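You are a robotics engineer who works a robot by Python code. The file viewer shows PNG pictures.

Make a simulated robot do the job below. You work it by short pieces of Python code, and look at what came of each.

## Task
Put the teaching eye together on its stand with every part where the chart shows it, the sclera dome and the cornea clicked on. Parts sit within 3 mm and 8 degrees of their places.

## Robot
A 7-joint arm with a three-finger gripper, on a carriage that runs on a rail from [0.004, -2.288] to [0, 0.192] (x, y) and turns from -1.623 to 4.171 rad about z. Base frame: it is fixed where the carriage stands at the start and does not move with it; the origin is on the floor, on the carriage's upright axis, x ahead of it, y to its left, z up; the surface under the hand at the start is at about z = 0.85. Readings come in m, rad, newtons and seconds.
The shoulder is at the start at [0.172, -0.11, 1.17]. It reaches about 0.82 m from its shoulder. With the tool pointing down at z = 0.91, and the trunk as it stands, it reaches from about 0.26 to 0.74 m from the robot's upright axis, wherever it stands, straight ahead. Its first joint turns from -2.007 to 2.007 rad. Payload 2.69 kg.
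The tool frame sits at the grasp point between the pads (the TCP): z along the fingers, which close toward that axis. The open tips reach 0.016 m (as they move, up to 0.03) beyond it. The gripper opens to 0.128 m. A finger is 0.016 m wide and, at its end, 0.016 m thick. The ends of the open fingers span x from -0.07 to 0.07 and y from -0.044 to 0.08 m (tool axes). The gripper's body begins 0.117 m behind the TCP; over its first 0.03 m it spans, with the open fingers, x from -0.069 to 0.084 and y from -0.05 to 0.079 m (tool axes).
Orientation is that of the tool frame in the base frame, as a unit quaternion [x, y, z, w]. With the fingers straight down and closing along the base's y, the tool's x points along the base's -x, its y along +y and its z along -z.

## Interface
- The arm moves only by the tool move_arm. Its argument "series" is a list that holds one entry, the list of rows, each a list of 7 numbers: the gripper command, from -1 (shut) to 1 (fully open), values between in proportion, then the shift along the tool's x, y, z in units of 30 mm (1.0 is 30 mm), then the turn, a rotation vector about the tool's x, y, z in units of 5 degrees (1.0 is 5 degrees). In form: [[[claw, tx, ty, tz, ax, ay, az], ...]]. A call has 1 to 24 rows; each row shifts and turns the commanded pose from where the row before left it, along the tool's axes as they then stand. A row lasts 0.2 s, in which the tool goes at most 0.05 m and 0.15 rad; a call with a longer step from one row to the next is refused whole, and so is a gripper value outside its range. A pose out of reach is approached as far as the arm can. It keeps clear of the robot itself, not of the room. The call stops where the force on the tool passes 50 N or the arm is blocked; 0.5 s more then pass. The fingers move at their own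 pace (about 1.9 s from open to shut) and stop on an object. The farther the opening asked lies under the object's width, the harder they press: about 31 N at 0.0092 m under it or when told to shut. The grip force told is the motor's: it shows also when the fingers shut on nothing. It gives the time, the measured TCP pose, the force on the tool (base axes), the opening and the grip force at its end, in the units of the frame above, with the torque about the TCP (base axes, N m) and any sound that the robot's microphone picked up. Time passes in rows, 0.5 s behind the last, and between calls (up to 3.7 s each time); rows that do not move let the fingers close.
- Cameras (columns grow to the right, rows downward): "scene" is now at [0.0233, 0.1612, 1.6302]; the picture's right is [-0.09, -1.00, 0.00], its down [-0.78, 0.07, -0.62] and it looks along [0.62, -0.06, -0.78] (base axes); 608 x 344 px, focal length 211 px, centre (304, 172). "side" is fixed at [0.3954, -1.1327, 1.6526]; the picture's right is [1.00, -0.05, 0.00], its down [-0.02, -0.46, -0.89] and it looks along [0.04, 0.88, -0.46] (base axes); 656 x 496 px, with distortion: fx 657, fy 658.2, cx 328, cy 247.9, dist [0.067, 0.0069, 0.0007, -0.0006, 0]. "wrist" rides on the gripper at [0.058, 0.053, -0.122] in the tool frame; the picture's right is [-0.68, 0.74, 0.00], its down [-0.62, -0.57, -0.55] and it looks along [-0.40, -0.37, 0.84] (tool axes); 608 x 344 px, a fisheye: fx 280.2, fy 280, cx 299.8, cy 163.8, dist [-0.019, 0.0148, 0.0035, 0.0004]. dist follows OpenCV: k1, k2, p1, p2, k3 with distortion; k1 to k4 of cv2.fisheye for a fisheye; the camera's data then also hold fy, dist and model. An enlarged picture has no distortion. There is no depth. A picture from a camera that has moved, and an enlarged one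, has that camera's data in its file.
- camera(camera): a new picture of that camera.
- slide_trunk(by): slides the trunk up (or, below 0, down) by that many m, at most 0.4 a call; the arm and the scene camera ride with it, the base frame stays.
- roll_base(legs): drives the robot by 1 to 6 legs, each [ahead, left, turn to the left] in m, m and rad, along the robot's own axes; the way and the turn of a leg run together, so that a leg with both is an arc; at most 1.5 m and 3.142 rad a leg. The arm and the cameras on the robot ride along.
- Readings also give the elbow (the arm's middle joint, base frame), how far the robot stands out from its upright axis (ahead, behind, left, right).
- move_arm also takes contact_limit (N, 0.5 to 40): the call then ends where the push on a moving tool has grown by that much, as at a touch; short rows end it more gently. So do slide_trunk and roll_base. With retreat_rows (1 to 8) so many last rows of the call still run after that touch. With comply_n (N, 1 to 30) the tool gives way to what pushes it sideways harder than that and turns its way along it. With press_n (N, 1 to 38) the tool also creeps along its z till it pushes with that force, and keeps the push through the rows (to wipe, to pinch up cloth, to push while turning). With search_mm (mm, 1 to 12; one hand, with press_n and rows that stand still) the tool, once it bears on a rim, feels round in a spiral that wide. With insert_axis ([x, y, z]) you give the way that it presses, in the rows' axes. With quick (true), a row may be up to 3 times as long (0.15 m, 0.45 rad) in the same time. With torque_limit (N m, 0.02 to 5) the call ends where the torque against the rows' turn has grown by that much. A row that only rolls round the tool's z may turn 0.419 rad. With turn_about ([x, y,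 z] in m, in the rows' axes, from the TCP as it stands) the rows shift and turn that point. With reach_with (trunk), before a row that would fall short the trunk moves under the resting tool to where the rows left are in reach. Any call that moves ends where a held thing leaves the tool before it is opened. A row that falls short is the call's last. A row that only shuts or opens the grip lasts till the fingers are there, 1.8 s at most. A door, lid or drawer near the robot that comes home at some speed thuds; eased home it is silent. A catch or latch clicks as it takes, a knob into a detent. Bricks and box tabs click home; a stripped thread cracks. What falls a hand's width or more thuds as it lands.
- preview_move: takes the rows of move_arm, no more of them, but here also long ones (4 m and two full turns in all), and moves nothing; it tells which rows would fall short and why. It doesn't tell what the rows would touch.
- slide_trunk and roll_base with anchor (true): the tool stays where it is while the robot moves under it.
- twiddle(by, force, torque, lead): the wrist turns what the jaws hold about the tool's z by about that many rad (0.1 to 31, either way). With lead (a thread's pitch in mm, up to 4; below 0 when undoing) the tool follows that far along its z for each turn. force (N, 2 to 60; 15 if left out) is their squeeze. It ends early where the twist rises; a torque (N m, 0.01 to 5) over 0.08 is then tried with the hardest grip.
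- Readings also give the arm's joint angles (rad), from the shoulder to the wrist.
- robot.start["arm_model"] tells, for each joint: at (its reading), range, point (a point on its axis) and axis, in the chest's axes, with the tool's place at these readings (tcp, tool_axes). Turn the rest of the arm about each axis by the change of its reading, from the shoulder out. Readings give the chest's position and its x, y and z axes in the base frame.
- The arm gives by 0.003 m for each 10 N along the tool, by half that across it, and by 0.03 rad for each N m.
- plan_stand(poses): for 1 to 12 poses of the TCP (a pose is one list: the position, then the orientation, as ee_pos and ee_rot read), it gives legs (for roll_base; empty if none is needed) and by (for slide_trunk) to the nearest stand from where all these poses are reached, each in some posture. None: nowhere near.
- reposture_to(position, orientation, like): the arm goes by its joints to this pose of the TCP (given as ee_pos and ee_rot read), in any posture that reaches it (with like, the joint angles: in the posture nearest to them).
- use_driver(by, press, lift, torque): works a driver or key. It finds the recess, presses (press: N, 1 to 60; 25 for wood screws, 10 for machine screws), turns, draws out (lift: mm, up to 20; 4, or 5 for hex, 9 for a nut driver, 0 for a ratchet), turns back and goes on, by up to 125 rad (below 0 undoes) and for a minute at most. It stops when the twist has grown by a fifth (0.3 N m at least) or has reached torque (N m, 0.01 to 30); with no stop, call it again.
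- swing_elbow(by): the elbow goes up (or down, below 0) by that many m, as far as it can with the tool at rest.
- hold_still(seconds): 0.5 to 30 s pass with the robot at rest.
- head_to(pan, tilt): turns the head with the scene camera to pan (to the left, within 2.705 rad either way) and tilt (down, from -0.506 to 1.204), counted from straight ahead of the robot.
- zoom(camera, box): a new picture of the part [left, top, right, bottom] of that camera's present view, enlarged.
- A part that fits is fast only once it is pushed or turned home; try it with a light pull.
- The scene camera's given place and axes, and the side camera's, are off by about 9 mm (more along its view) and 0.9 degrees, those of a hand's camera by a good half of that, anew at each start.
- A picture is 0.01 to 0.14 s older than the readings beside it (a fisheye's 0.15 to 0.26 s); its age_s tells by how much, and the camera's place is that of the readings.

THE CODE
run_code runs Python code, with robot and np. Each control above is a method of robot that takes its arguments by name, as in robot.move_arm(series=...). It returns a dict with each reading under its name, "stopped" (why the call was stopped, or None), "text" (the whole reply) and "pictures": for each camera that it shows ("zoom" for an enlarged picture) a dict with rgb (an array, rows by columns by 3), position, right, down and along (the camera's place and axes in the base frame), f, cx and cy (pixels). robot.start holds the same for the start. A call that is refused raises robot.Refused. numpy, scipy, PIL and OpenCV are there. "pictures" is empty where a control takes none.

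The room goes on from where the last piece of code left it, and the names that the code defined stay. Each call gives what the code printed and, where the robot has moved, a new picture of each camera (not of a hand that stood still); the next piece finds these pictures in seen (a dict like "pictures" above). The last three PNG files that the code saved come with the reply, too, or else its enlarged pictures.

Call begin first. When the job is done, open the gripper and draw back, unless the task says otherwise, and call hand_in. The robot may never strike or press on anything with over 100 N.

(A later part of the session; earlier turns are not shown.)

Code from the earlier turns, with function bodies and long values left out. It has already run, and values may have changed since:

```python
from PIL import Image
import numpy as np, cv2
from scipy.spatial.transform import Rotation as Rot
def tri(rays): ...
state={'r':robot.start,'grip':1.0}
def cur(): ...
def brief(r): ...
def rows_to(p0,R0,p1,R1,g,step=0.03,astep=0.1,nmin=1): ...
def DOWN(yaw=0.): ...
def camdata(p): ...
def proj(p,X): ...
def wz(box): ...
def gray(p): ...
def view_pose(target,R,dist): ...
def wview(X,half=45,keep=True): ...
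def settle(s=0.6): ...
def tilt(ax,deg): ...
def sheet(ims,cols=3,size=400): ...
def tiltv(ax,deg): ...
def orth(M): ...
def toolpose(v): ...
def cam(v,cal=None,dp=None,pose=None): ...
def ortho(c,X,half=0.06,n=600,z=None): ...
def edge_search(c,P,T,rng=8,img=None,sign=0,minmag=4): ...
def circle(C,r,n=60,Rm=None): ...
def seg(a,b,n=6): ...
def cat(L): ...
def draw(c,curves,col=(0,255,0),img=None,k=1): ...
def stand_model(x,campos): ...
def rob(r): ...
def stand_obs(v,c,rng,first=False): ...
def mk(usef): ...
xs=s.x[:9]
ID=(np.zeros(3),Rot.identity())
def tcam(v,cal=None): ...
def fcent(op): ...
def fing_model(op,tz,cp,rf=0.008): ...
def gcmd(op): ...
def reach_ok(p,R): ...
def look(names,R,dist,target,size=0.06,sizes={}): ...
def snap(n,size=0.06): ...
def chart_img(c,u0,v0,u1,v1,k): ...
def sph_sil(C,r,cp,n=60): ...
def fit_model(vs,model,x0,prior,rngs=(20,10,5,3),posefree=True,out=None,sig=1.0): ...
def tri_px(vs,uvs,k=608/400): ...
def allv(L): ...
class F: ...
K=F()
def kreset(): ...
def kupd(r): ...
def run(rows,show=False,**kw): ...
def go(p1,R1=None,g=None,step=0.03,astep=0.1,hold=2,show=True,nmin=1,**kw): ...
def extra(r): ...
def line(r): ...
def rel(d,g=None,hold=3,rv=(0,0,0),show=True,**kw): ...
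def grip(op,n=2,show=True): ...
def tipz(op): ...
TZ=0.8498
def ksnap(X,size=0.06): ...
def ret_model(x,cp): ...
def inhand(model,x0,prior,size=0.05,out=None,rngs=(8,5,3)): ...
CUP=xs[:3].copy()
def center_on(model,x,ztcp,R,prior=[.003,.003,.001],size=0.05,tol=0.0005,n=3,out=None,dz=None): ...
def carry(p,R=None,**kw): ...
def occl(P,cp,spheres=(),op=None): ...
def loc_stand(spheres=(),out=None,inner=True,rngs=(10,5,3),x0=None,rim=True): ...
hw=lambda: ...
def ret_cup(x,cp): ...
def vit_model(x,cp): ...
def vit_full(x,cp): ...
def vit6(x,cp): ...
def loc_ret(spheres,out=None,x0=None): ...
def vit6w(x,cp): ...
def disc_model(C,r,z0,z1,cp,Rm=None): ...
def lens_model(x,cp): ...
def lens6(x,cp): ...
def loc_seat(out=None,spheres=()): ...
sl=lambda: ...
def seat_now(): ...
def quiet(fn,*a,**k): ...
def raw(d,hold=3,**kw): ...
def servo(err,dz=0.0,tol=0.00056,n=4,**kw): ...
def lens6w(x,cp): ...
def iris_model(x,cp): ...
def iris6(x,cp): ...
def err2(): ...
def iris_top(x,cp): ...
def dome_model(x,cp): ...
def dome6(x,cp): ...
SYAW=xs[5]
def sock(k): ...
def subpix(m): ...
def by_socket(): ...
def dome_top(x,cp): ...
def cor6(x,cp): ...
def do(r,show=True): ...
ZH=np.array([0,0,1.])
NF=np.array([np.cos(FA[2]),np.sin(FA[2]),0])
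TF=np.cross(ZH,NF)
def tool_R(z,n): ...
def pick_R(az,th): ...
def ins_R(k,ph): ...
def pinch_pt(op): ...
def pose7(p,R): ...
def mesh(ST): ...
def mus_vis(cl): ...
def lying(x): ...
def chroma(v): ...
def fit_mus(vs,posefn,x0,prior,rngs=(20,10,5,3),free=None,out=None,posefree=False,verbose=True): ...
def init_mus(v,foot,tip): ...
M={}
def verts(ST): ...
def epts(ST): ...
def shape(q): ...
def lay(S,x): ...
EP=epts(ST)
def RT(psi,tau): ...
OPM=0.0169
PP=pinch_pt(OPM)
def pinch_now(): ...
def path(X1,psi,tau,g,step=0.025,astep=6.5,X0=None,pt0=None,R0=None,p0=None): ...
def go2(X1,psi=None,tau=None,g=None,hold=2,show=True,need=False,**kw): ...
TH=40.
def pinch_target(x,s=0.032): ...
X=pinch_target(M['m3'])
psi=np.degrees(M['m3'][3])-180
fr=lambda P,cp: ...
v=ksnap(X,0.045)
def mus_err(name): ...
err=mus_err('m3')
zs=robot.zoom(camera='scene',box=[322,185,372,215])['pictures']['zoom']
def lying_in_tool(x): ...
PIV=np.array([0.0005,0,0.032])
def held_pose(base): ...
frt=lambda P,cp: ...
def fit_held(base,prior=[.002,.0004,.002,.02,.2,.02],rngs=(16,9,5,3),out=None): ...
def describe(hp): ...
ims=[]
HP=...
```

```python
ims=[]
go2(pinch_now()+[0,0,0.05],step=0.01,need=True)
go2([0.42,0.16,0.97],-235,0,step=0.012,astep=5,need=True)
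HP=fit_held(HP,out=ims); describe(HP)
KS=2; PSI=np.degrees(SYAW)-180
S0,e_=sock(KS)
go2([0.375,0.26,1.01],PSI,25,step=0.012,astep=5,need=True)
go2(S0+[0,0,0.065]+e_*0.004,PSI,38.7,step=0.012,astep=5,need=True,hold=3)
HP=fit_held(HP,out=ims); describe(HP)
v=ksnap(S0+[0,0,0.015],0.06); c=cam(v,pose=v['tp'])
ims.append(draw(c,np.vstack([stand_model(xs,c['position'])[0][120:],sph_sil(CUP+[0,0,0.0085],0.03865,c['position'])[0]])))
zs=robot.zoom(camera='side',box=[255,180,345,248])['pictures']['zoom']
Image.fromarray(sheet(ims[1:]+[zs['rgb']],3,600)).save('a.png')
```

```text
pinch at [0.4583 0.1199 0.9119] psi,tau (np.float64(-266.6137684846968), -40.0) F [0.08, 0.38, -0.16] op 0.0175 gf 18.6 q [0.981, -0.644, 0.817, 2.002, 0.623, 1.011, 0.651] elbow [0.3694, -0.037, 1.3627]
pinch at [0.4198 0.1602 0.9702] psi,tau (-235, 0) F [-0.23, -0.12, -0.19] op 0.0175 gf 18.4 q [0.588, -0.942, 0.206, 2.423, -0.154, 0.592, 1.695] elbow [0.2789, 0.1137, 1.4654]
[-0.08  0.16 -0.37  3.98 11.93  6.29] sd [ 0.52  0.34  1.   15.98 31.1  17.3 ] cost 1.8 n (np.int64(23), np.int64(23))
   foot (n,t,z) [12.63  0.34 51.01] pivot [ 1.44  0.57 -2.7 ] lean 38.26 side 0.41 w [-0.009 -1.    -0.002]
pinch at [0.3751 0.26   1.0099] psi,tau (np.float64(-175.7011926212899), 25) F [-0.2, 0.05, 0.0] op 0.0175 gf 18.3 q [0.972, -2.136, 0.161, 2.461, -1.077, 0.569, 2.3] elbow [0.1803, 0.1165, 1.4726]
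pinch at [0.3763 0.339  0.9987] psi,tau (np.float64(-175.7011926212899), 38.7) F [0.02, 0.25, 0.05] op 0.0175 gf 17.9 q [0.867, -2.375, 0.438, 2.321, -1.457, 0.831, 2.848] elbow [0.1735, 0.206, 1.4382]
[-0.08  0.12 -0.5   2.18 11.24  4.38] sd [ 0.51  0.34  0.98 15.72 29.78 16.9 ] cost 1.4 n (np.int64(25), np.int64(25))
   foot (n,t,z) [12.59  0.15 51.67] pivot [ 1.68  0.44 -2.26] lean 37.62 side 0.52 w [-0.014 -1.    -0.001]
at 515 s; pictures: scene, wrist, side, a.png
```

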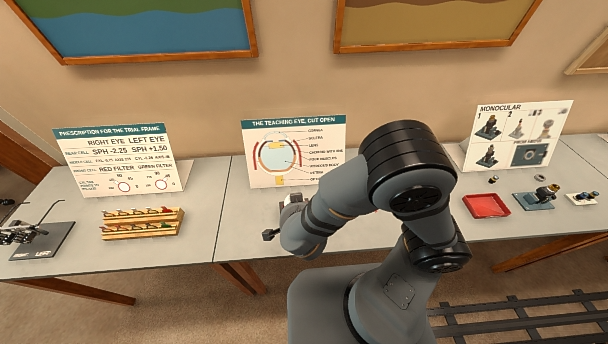

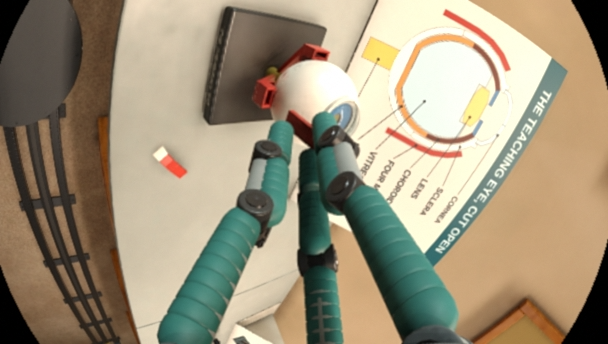

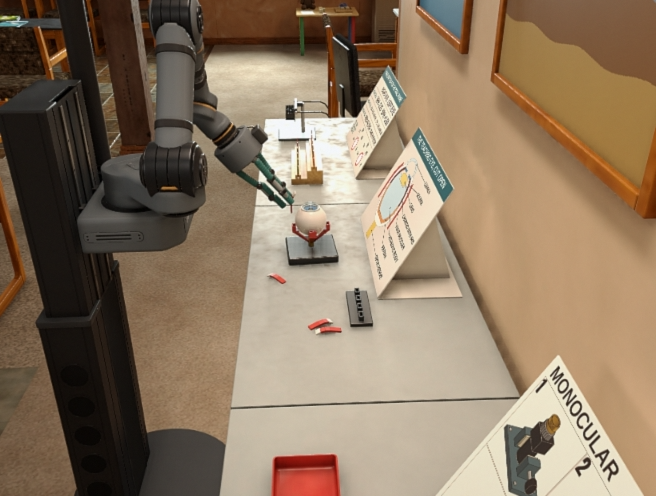

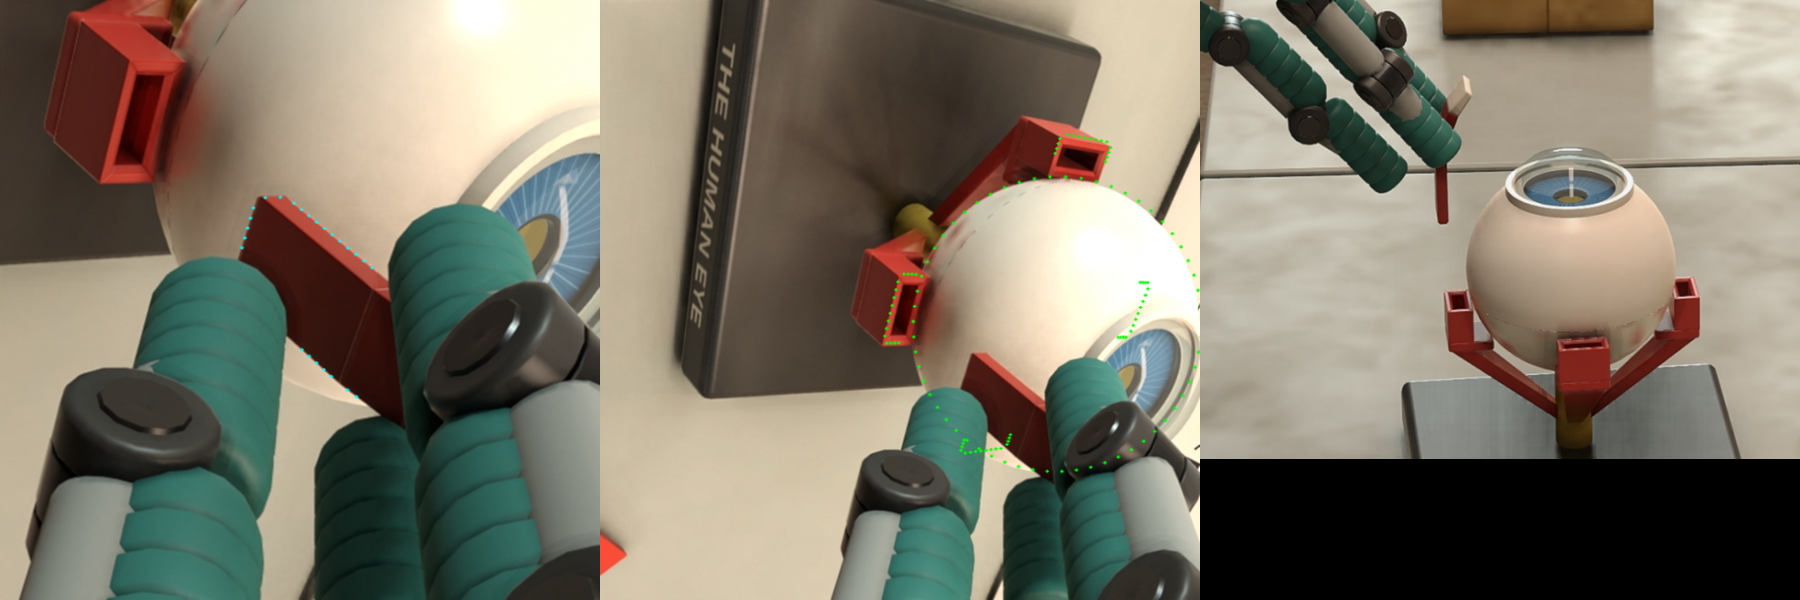

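```python
SPH=np.array([0,0,0.0084]); RS=0.03865
def eye_model(x,cp,skip=(),extra_free=None):
    C=x[:3];L=[];vis=[]
    P,T=sph_sil(C+SPH,RS,cp,90);L.append((P,T));vis.append(((P-C)[:,2]<0.033))
    for k in range(4):
        a=x[3]+k*np.pi/2;e=np.array([np.cos(a),np.sin(a),0]);t=np.array([-e[1],e[0],0]);O=C+[0,0,xs[8]]
        r0,r1,hw_=0.0373,xs[6],xs[7]
        cs=[O+e*r1+t*hw_,O+e*r1-t*hw_,O+e*r0-t*hw_,O+e*r0+t*hw_];ns=[e,-t,-e,t]
        fro=[(cp-cs[i])@ns[i]>0 for i in range(4)]
        for i in range(4):
            n=9 if i%2==0 else 5
            L.append(seg(cs[i],cs[(i+1)%4],n));vis.append(np.full(n,(not fro[i]) and i!=2 and k not in skip))
            L.append(seg(cs[i],cs[i]-[0,0,0.011],6));vis.append(np.full(6,fro[i]!=fro[i-1] and i<2 and k not in skip))
    P,T=cat(L);vis=np.concatenate(vis)
    d=cp-P[90:];d/=np.linalg.norm(d,axis=1,keepdims=True);tt=np.maximum(((C+SPH-P[90:])*d).sum(1),0)
    vis[90:]&=np.linalg.norm(P[90:]+tt[:,None]*d-C-SPH,axis=1)>RS+0.0004
    blocks=[(sock(k)[0]-CUP+C+[0,0,-0.005],0.0125) for k in range(4)]
    vis[:90]&=occl(P[:90],cp,blocks)
    return P,T,vis
PLACED=[]
def mus_spheres(p,R,r=0.0085):
    return [(p+R.apply([u,0,s]),r) for u,s in[(0,0.003),(0,0.009),(0,0.016),(0,0.023),(-0.001,0.03),(-0.003,0.037),(-0.006,0.044),(-0.009,0.05)]]
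def seated(k,C=None):
    S,e=sock(k); return S+(0 if C is None else C-CUP)+e*0.0002-[0,0,0.0127],Rot.from_matrix(np.array([e,np.cross(ZH,e),ZH]).T)
def held_world(): return K.p+K.R.apply(HP[0]),K.R*HP[1]
def loc_eye(out=None,held=True):
    v=ksnap(CUP+[0,0,0.003],0.058)
    sp=(mus_spheres(*held_world()) if held else [])+[s for k in PLACED for s in mus_spheres(*seated(k))]
    def m(x,cp):
        P,T,vis=eye_model(x,cp); return P,T,vis&occl(P,cp,sp)
    x=fit_model([v],m,[*CUP,SYAW],[.0015,.0015,.0007,.004],rngs=(12,7,4,3),posefree=False,out=out)
    if out is not None and held:
        c=cam(v,pose=v['tp']);p,R=held_world();P=p+R.apply(EP);out[-1]=draw(c,P[mus_vis(R.inv().apply(c['position']-p))&occl(P,c['position'])],(0,255,255),out[-1])
    return x[:3]
def ins_err():
    C=quiet(loc_eye,ims); S,e=sock(KS); return S+(C-CUP)+e*0.0002-held_world()[0]
B=np.array([NF,TF,ZH])
def hp_from(foot,lean):
    l=np.radians(lean); s=-(np.sin(l)*NF+np.cos(l)*ZH); u=np.cos(l)*NF-np.sin(l)*ZH
    return B.T@np.array(foot)/1000,Rot.from_matrix(np.array([u,np.cross(s,u),s]).T)
HP=hp_from([12.75,0.55,50.7],38.5); describe(HP)
ims=[]
e=ins_err(); print(e*1000,(held_world()[1]*seated(KS)[1].inv()).as_rotvec(degrees=True))
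go2(pinch_now()+[e[0],e[1],-0.02],step=0.005,need=True,hold=3)
e=servo(ins_err)
zs=robot.zoom(camera='side',box=[270,195,330,240])['pictures']['zoom']
Image.fromarray(sheet([ims[0],ims[-1],zs['rgb']],3,600)).save('a.png')
```

```text
foot (n,t,z) [12.75  0.55 50.7 ] pivot [ 1.45  0.55 -2.93] lean 38.5 side -0.0 w [ 0. -1.  0.]
[  5.8221  -1.1277 -34.8114] [ 0.0114 -0.1927  0.0359]
pinch at [0.3821 0.3379 0.9788] psi,tau (np.float64(-175.7011926212899), 38.7) F [0.3, 0.2, 0.17] op 0.0175 gf 18.5 q [0.902, -2.375, 0.511, 2.32, -1.559, 0.794, 2.96] elbow [0.1732, 0.2155, 1.4267]
   err [  0.2    0.48 -14.93] F [0.3, 0.2, 0.17] z 0.9963
at 517 s; pictures: scene, wrist, side, a.png
```

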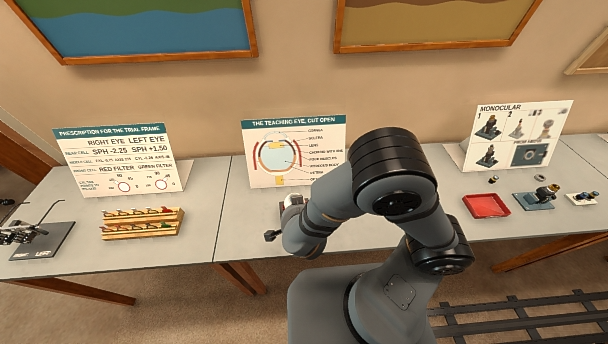

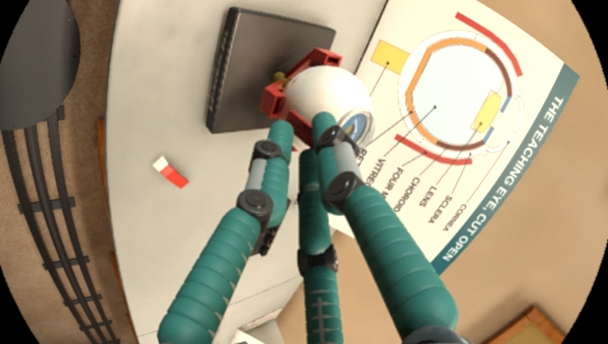

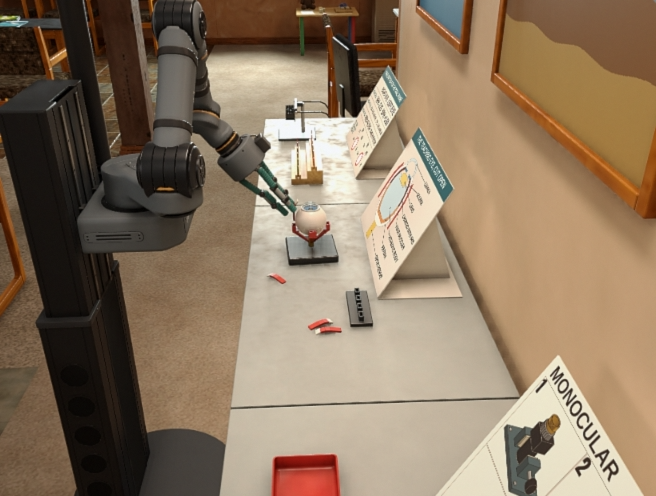

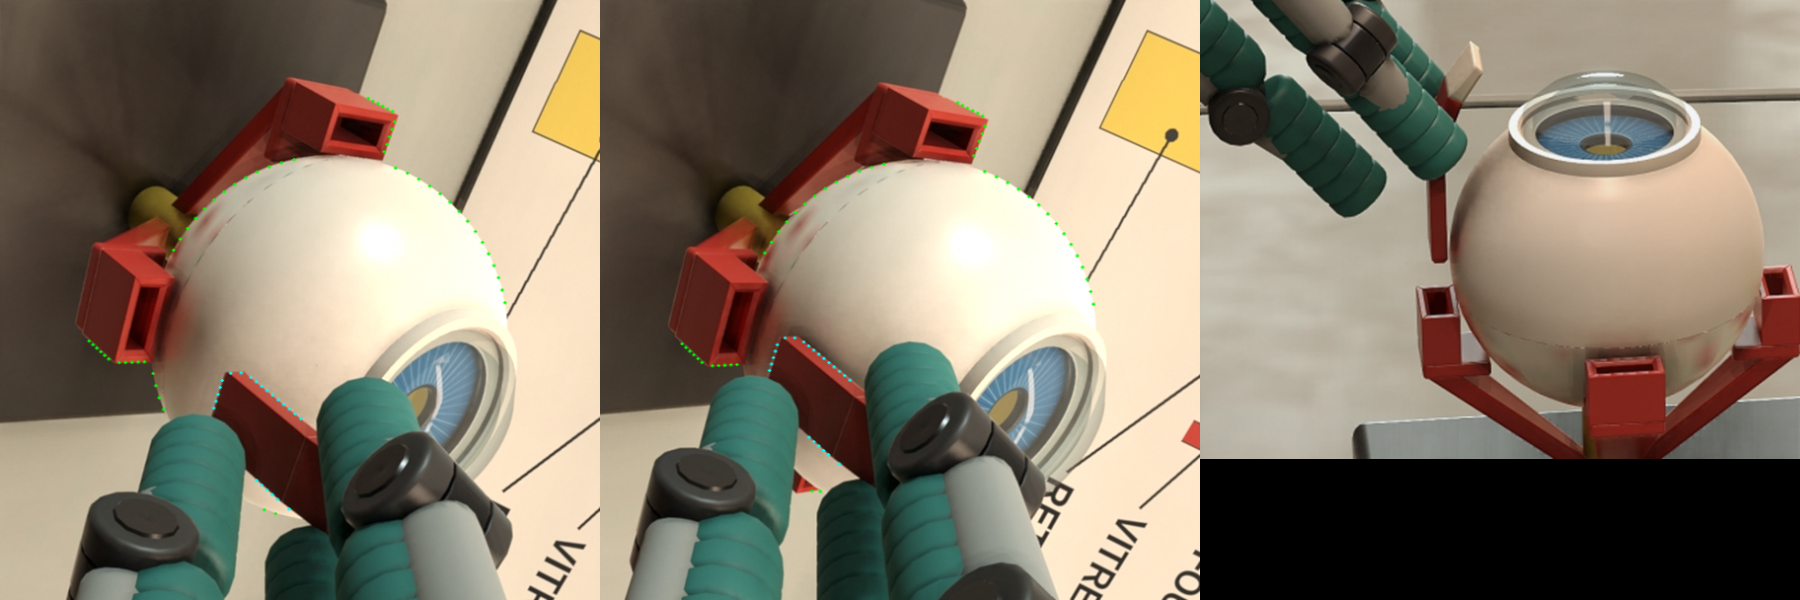

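```python
rows=rows_to(K.p,K.R,K.p+[0,0,-0.028],K.R,state['grip'],0.004)+rows_to(K.p,K.R,K.p+K.R.apply([0,0,-0.03]),K.R,state['grip'],0.01)
print(robot.preview_move(series=[rows])['text']); print(state['r']['text'])
```

```text
would fall short: row 4, 7 (row 4: joint 2, 7 at its end (1 is at the shoulder); short by 0.005 m and 0.0 rad; another posture of the arm reaches the last pose; with reach_with the robot looks for a place from which the rows are in reach)
time_s: 516.9
ee_pos: [0.3582, 0.3361, 0.9963]
ee_rot: [0.208, 0.92, 0.098, 0.316]
ft_force: [-0.7, -0.9, -0.9]
mean force: [0.3, 0.2, 0.17]
wrist_torque: [0.04, 0.02, 0.04]
opening: 0.0175
gripper_force: 18.5
joint angles: [0.902, -2.375, 0.511, 2.32, -1.559, 0.794, 2.96]
elbow: [0.1732, 0.2155, 1.4267]
joints allow a turn about the tool's z of: [0.0, -6.109]
trunk travel left (down, up): [-0.809, 0.181]
robot x, y, heading: [-0.0001, 0.1701, 0.001]
stands out: [0.393, 0.219, 0.257, 2.669]
chest position: [-0.0002, 0.1716, 1.1919]
chest axes: [[1.0, 0.0038, 0.0], [-0.0038, 1.0, 0.0], [0.0, 0.0, 1.0]]
head pan, tilt: [-0.091, 0.897]
at 517 s; pictures: scene, wrist, side
```

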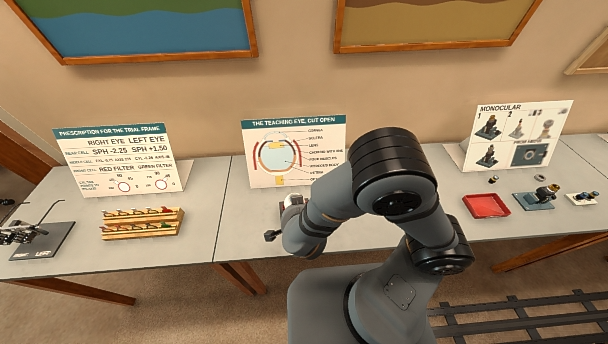

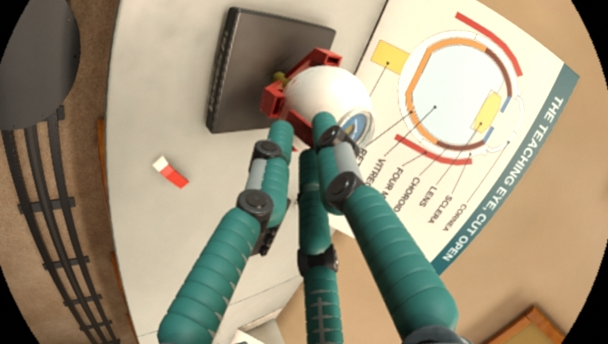

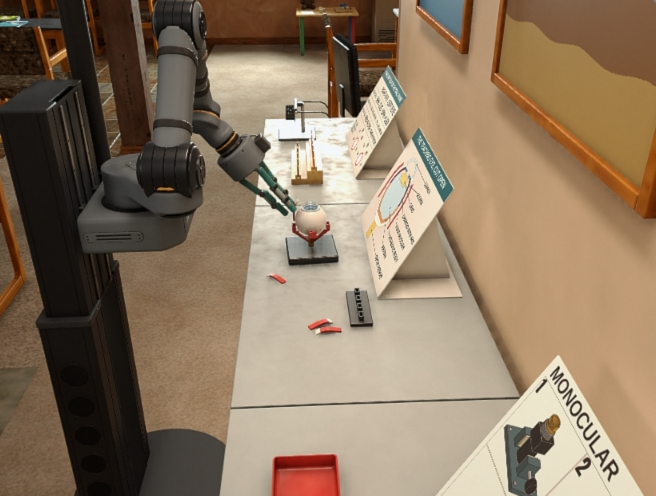

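```python
Xh=pinch_now().copy()
go2(Xh+[-0.004,0,0.09],step=0.015,need=True)
r=do(robot.slide_trunk(by=-0.06)); kreset(); print(r['joint angles'])
go2(pinch_now()+[0,0,0.03],step=0.015,need=True)
r=do(robot.slide_trunk(by=-0.025)); kreset(); print(r['joint angles'])
go2(Xh+[0,0,0.012],step=0.008,need=True,hold=3)
rows=rows_to(K.p,K.R,K.p+[0,0,-0.04],K.R,state['grip'],0.004)+rows_to(K.p,K.R,K.p+K.R.apply([0,0,-0.03]),K.R,state['grip'],0.01)
print(robot.preview_move(series=[rows])['text'])
ims=[]
describe(fit_held(HP,out=ims))
e=servo(ins_err)
Image.fromarray(sheet([ims[0],ims[-1]],2,600)).save('a.png')
```

```text
pinch at [0.3781 0.3376 1.0688] psi,tau (np.float64(-175.7011926212899), 38.7) F [-0.09, -0.11, 0.57] op 0.0175 gf 18.8 q [0.73, -2.29, 0.18, 2.311, -1.234, 1.004, 2.475] elbow [0.1781, 0.1513, 1.4662]
t 520.2 pos [0.3537, 0.3349, 1.0268] rv [ 11.54 -37.22 -24.5 ] F [-0.1, -0.8, 0.4] T [-0.03, -0.04, 0.03] open 0.0175 gf 18.5 stop None
[0.682, -2.262, 0.166, 2.334, -1.232, 1.011, 2.491]
pinch at [0.3772 0.3372 1.0394] psi,tau (np.float64(-175.7011926212899), 38.7) F [-0.22, -0.32, 0.23] op 0.0175 gf 17.9 q [0.604, -2.22, 0.065, 2.3, -1.169, 1.136, 2.34] elbow [0.1842, 0.1364, 1.4149]
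t 522.3 pos [0.3515, 0.3351, 1.0307] rv [ 11.43 -37.35 -24.98] F [-0.2, 0.4, -0.1] T [-0.04, -0.01, 0.03] open 0.0175 gf 17.9 stop None
[0.593, -2.213, 0.063, 2.309, -1.169, 1.134, 2.349]
pinch at [0.383  0.3379 0.9907] psi,tau (np.float64(-175.7011926212899), 38.7) F [0.33, 0.54, 0.41] op 0.0175 gf 18.1 q [0.614, -2.196, 0.124, 2.354, -1.222, 1.025, 2.466] elbow [0.1901, 0.1503, 1.3884]
every row is in reach
[-0.23  0.14 -0.75  6.26 18.34  9.62] sd [ 0.51  0.34  0.97 15.69 29.33 16.71] cost 1.2 n (np.int64(25), np.int64(25))
   foot (n,t,z) [12.57  0.22 51.78] pivot [ 1.73  0.41 -2.2 ] lean 37.45 side 0.35 w [-0.011 -1.     0.001]
   err [ -0.9   0.7 -26.5] F [0.33, 0.54, 0.41] z 1.0075
   err [ -0.52  -0.28 -26.2 ] F [-0.09, 0.03, -0.03] z 1.0074
at 524 s; pictures: scene, wrist, side, a.png
```

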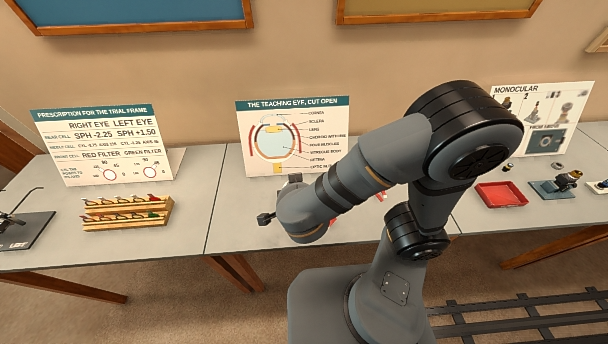

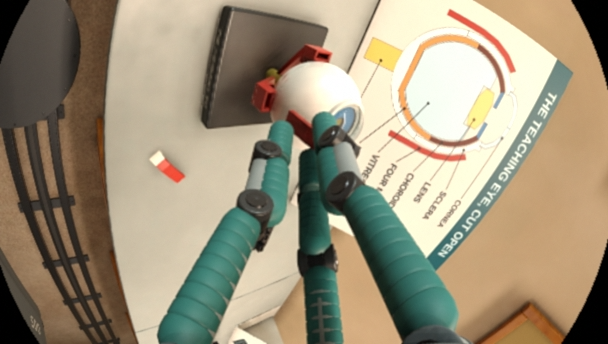

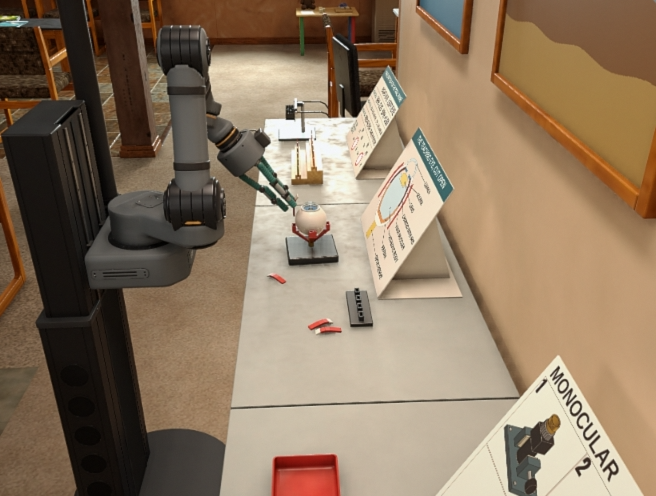

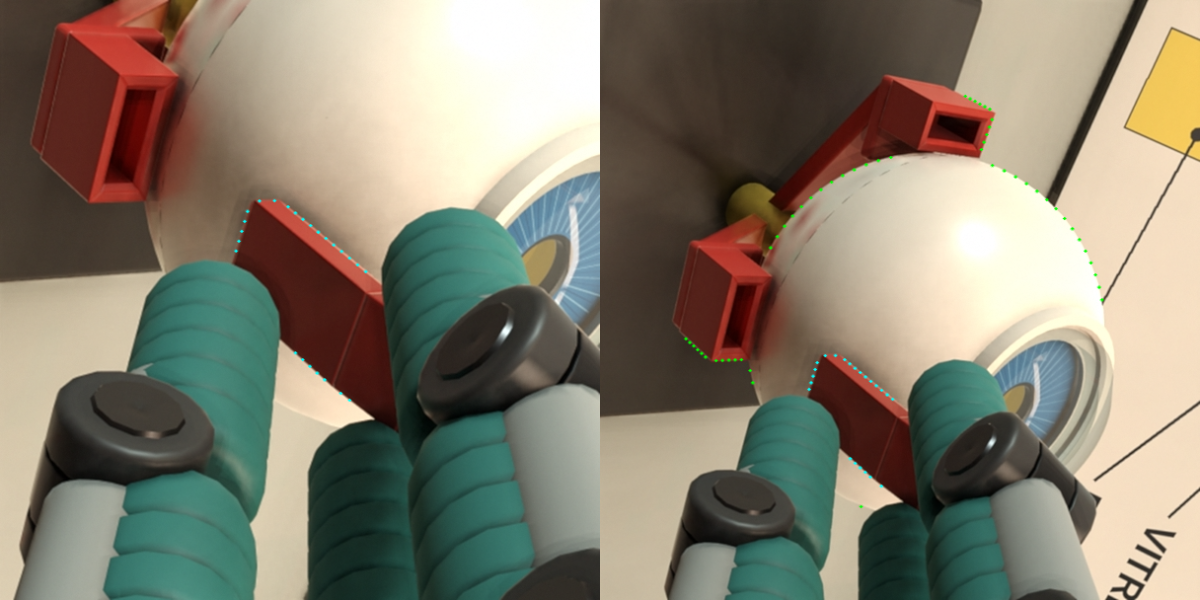

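```python
HP=hp_from([12.65,0.35,51.3],37.9)
ims=[]
e=servo(ins_err,-0.012); e=servo(ins_err,-0.007); e=servo(ins_err,e[2]+0.002)
v=ksnap(sock(KS)[0],0.022)
zs=robot.zoom(camera='side',box=[278,208,318,238])['pictures']['zoom']
Image.fromarray(sheet([v['rgb'],ims[-1],zs['rgb']],3,600)).save('a.png')
```

```text
err [ -0.86   0.02 -14.25] F [-0.12, 0.02, -0.42] z 0.9949
   err [ -0.91  -0.2  -14.29] F [-0.01, -0.23, -0.07] z 0.995
   err [  0.15  -0.26 -14.32] F [-0.2, -0.07, -0.13] z 0.9962
   err [ 0.06 -0.08 -6.91] F [-0.19, -0.12, -0.37] z 0.9886
   err [ 0.37  0.03 -2.58] F [-0.39, -0.26, -0.06] z 0.9847
at 529 s; pictures: scene, wrist, side, a.png
```

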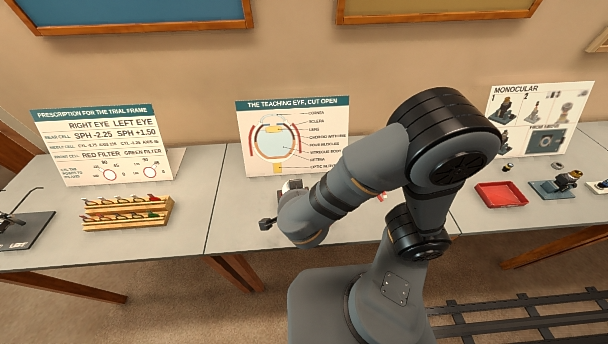

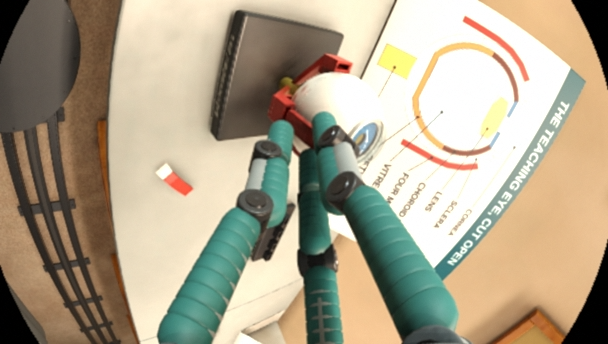

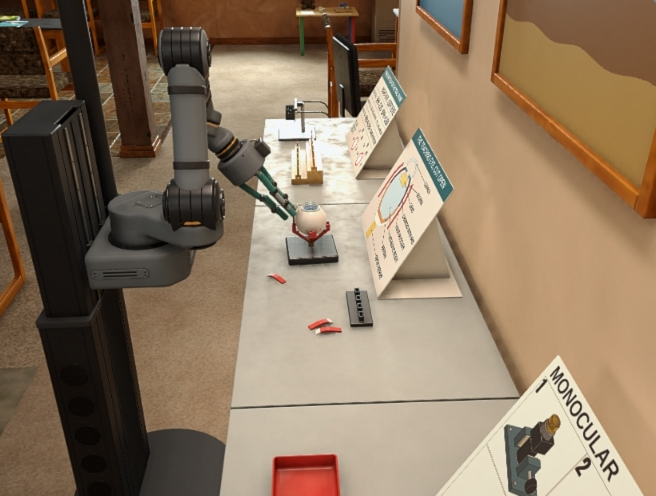

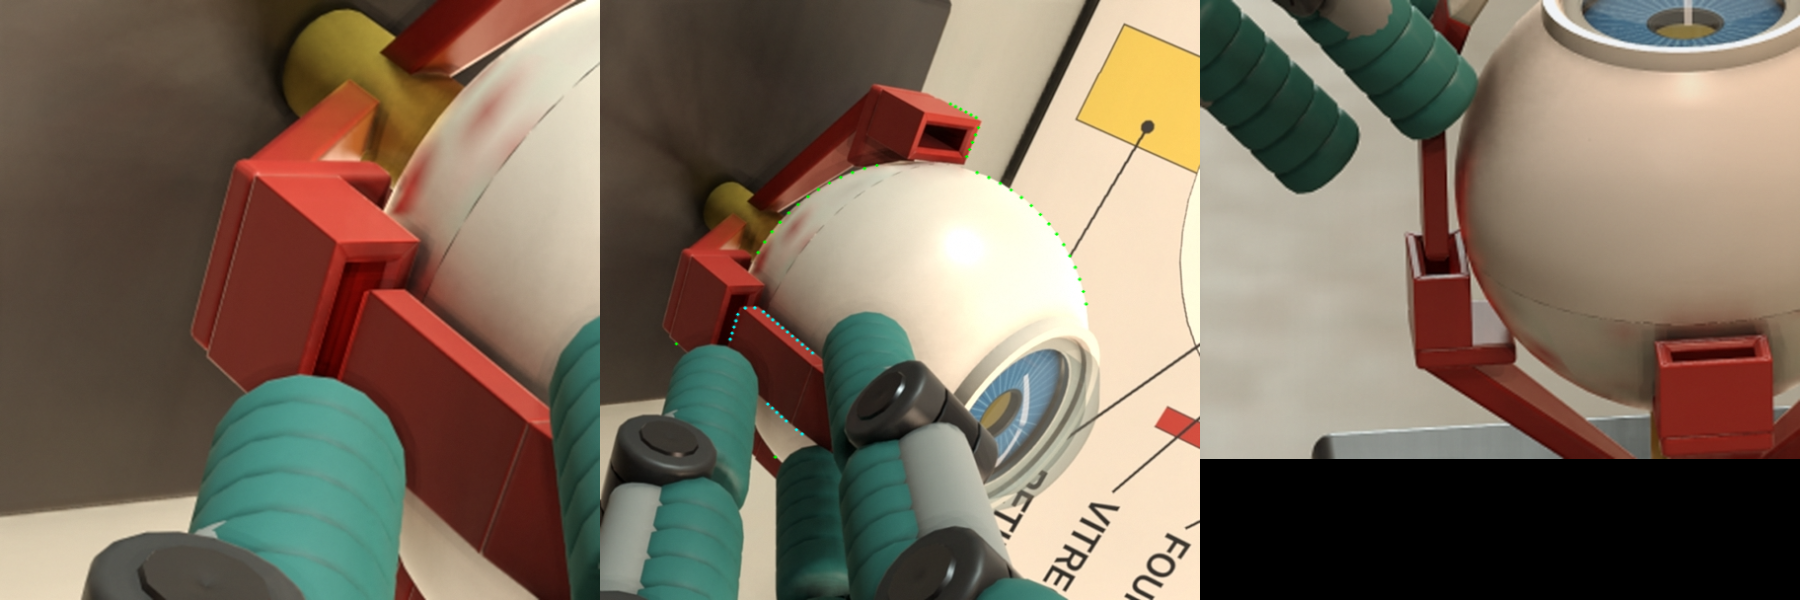

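```python
def insert(total):
    done=0
    while done<total-1e-6:
        d=min(0.004,total-done); done+=d
        r=rel([0,0,-d],step=0.0006,contact_limit=2.5,hold=2,show=False)
        e=ins_err(); print('   err',np.round(e*1000,2),'F',r.get('mean force',r['ft_force']),'gf',r['gripper_force'])
        if r['stopped']: return False
    return True
ok=insert(0.0115)
v=ksnap(sock(KS)[0]+[0,0,0.005],0.025)
zs=robot.zoom(camera='side',box=[278,205,318,235])['pictures']['zoom']
Image.fromarray(sheet([v['rgb'],ims[-1],zs['rgb']],3,600)).save('a.png')
```

```text
err [0.49 0.14 1.16] F [1.06, 0.93, 1.01] gf 18.2
   err [0.57 0.12 4.99] F [-0.01, 0.07, 0.14] gf 18.5
   err [0.25 0.11 8.79] F [0.13, 0.43, -0.2] gf 18.9
at 535 s; pictures: scene, wrist, side, a.png
```

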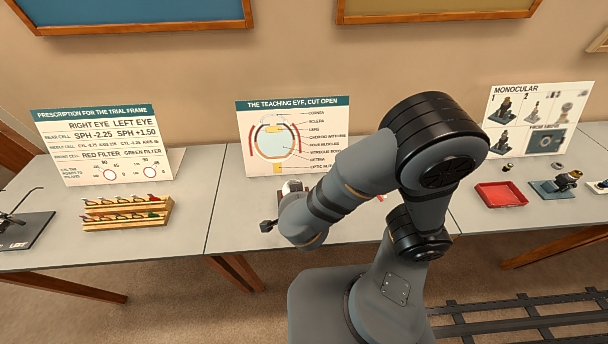

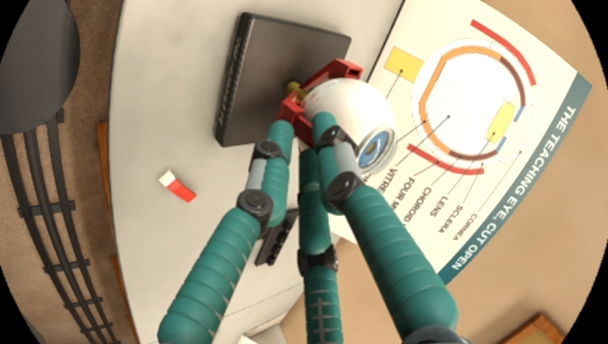

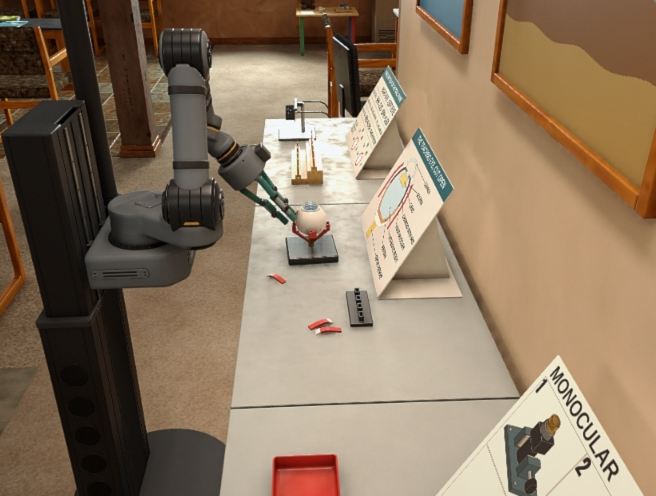

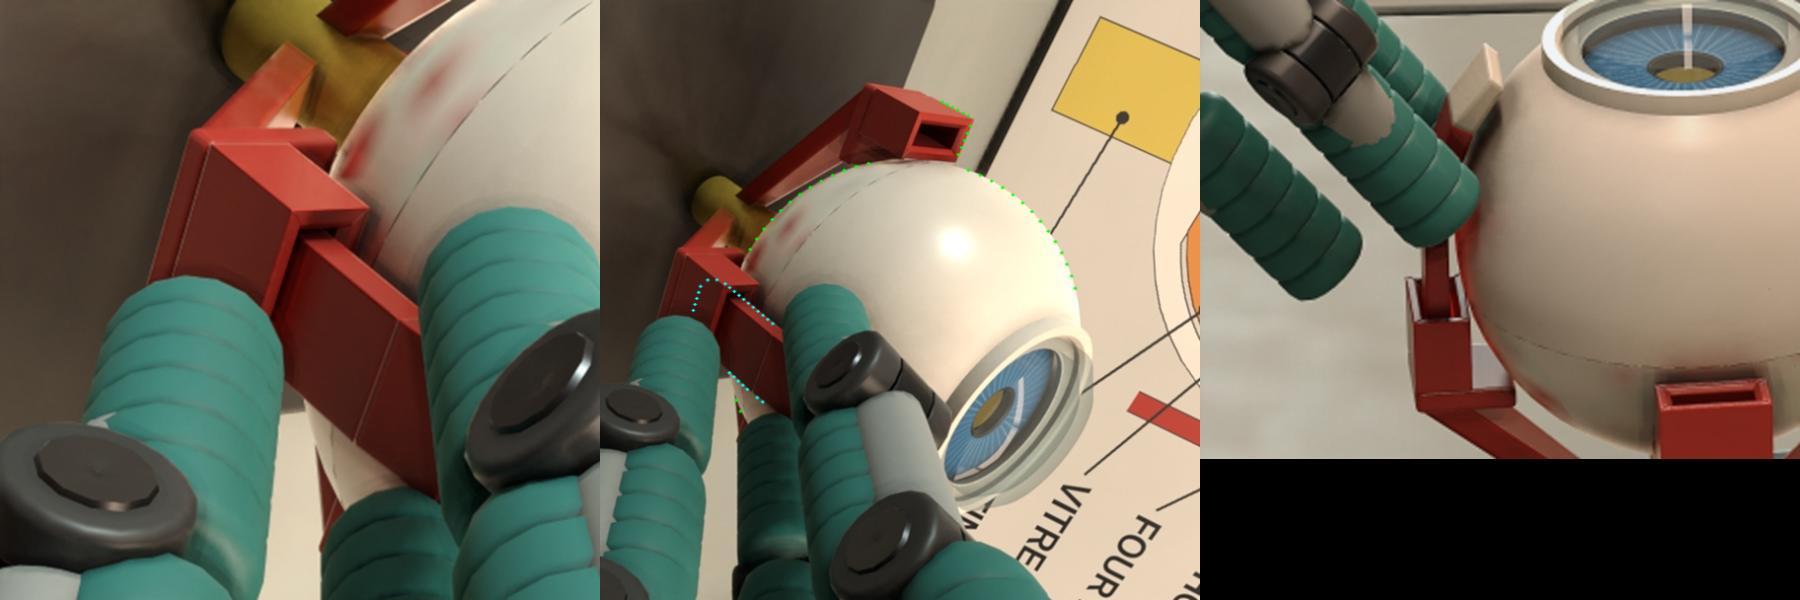

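```python
def release():
    grip(0.0235,3)
    e=sock(KS)[1]
    rel(e*0.012+[0,0,0.008],step=0.003,contact_limit=3)
    rel(e*0.008+[0,0,0.02],step=0.006)
def check_seated(k,out):
    C=loc_eye(out,held=False); base=seated(k,C)
    v=ksnap(sock(k)[0]+[0,0,0.018],0.035)
    def fn(x):
        R=base[1]*Rot.from_rotvec(x[3:6]); return base[0]+base[1].apply(x[:3]),R
    def free(P,cp): return occl(P,cp,[(C+SPH,RS+0.0002)])&(P[:,2]>sock(k,)[0][2]+0.002)
    x=fit_mus([v],fn,np.zeros(6),[.0004,.0004,.003,.02,.04,.03],rngs=(25,14,7,3),free=free,out=out)
    print('muscle',k,'above its seat by mm',round(x[2]*1000,2),'tilt deg',np.round(np.degrees(x[3:]),1)); return x
release(); PLACED.append(KS)
grip(0.06)
ims=[]
check_seated(KS,ims)
zs=robot.zoom(camera='side',box=[278,195,338,240])['pictures']['zoom']
Image.fromarray(sheet(ims+[zs['rgb']],3,600)).save('a.png')
```

```text
[0.3568, 0.3365, 0.9729] K [0.3571 0.3368 0.9727] F [-0.3, 0.24, 0.0] T [-0.03, 0.02, -0.01] op 0.0234 gf 0.1
[0.3471, 0.3345, 0.9804] K [0.3455 0.3357 0.9806] F [0.3, 0.17, 0.4] T [-0.01, -0.01, 0.02] op 0.0234 gf 0.1
[0.3357, 0.3354, 0.9993] K [0.3372 0.3351 1.0004] F [-0.01, -0.24, -0.17] T [-0.03, 0.04, 0.01] op 0.0234 gf 0.1
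[0.3357, 0.3354, 0.9994] K [0.3372 0.3351 1.0004] F [-0.08, -0.19, -0.01] T [0.01, 0.02, 0.0] op 0.0606 gf 0.0
[422.3  341.51 936.6   72.45] cost 13.3 n 71 dp 0.0
[ 0.24  0.08  1.35 13.62 -3.78 -3.88] sd [ 0.33  0.21  0.33  7.26 12.19 14.54] cost 3.6 n (np.int64(60), np.int64(64))
muscle 2 above its seat by mm 1.35 tilt deg [ 0.8 -0.2 -0.2]
at 540 s; pictures: scene, wrist, side, a.png
```

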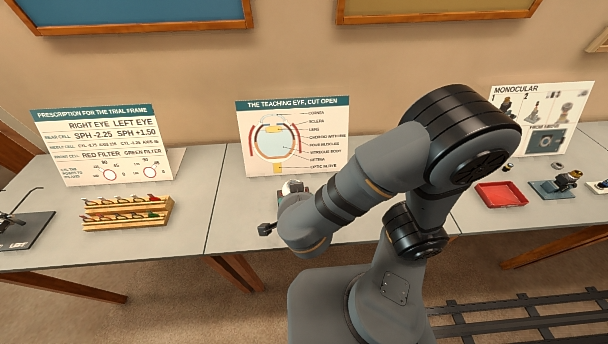

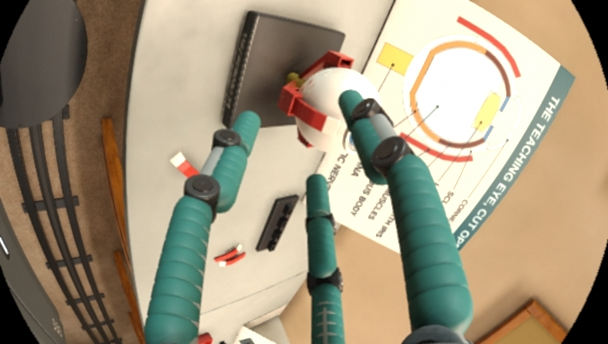

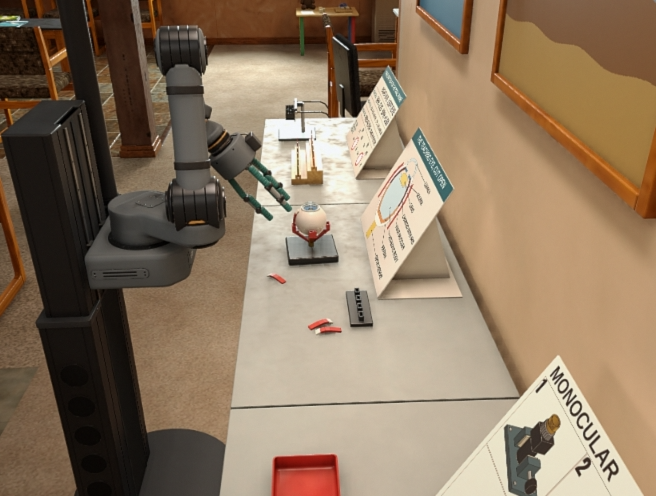

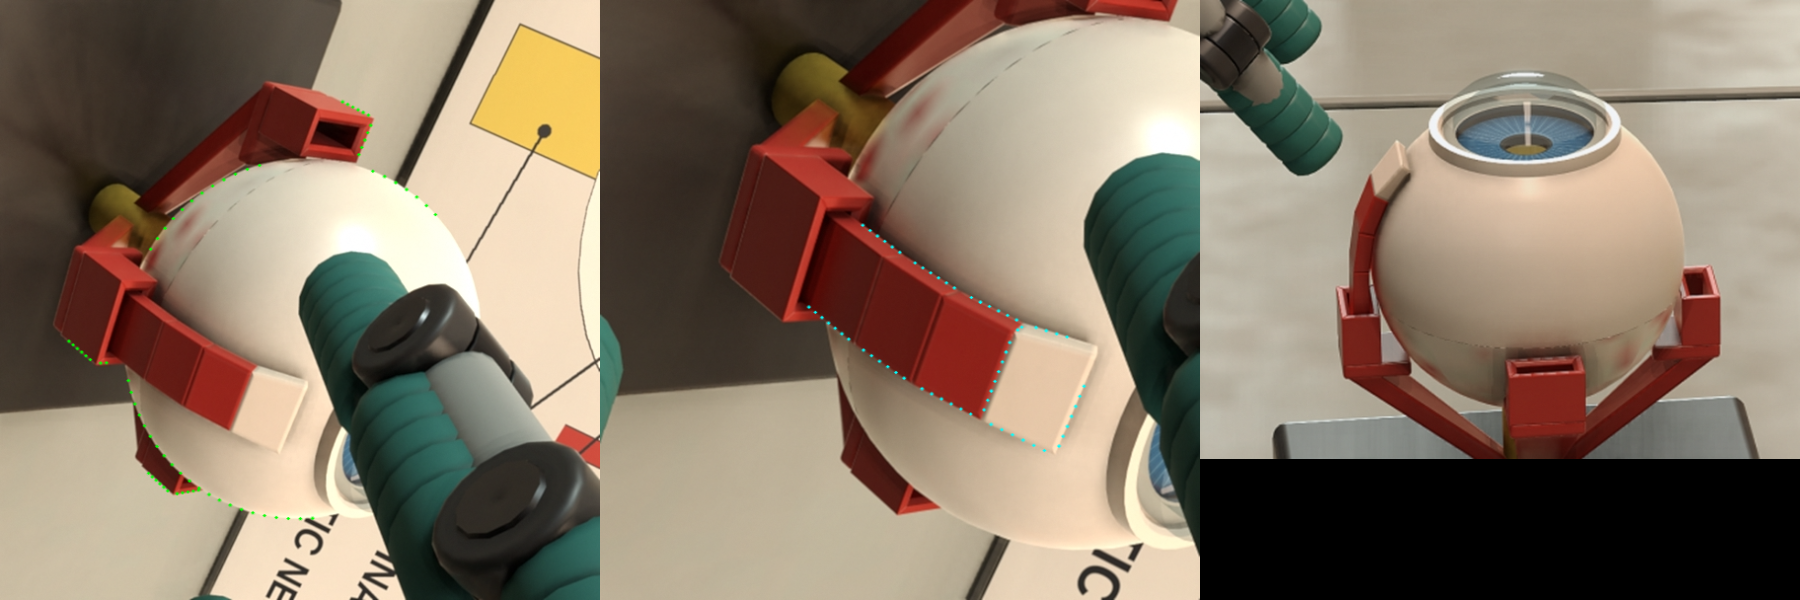

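```python
def goT(p,psi,tau=0.,**kw): return go2(np.array(p)+RT(psi,tau).apply(PP),psi,tau,**kw)
def grasp3_xy(x,side,s=0.022):
    p,R=lying(x); X=p+R.apply([0,0,s]); n=np.array([np.cos(x[3]+side*np.pi/2),np.sin(x[3]+side*np.pi/2),0])
    return (X-n*0.00475)[:2]
def refit(name,size=0.042,prior=[.003,.003,.0005,.05],rngs=(18,10,5,3)):
    p,R=lying(M[name]); v=ksnap(p+R.apply([0,0,0.026]),size)
    M[name]=fit_mus([v],lying,M[name],prior,rngs=rngs,free=fr,out=ims,verbose=False); 
    print('   ',name,np.round(M[name][:3]*1000,1),round(np.degrees(M[name][3]),1),fit_mus.q)
    return M[name]
go2(pinch_now()+[-0.005,-0.02,0.04],g=gcmd(0.07))
side,fi=-1,90
psi=np.degrees(M['m4'][3])+side*90-330+fi; print(psi)
xy=grasp3_xy(M['m4'],side)
goT([0.36,0.21,1.03],psi)
goT([*xy,0.915],psi,hold=3)
ims=[]; refit('m4')
Image.fromarray(sheet(ims,1,608)).save('a.png')
```

```text
pinch at [0.356  0.3172 1.0235] psi,tau (np.float64(-175.7011926212899), 38.7) F [0.38, -0.71, 0.67] op 0.0702 gf 0.1 q [0.595, -2.311, -0.019, 2.354, -1.143, 1.22, 2.342] elbow [0.1884, 0.1114, 1.3959]
-196.62131705184822
pinch at [0.3675 0.2073 1.0017] psi,tau (np.float64(-196.62131705184822), 0.0) F [0.34, -0.14, -0.05] op 0.0702 gf 0.0 q [0.829, -1.497, -0.028, 2.122, -0.337, 1.232, 1.147] elbow [0.1895, 0.0731, 1.3969]
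pinch at [0.3445 0.2083 0.8866] psi,tau (np.float64(-196.62131705184822), 0.0) F [0.11, 0.41, -0.69] op 0.0702 gf 0.0 q [0.929, -1.662, 0.225, 2.388, -0.155, 0.613, 1.395] elbow [0.2277, 0.111, 1.3784]
    m4 [355.  198.4 852.1] 133.5 (np.float64(12.893003133977002), np.int64(93), np.int64(94))
at 545 s; pictures: scene, wrist, side, a.png
```

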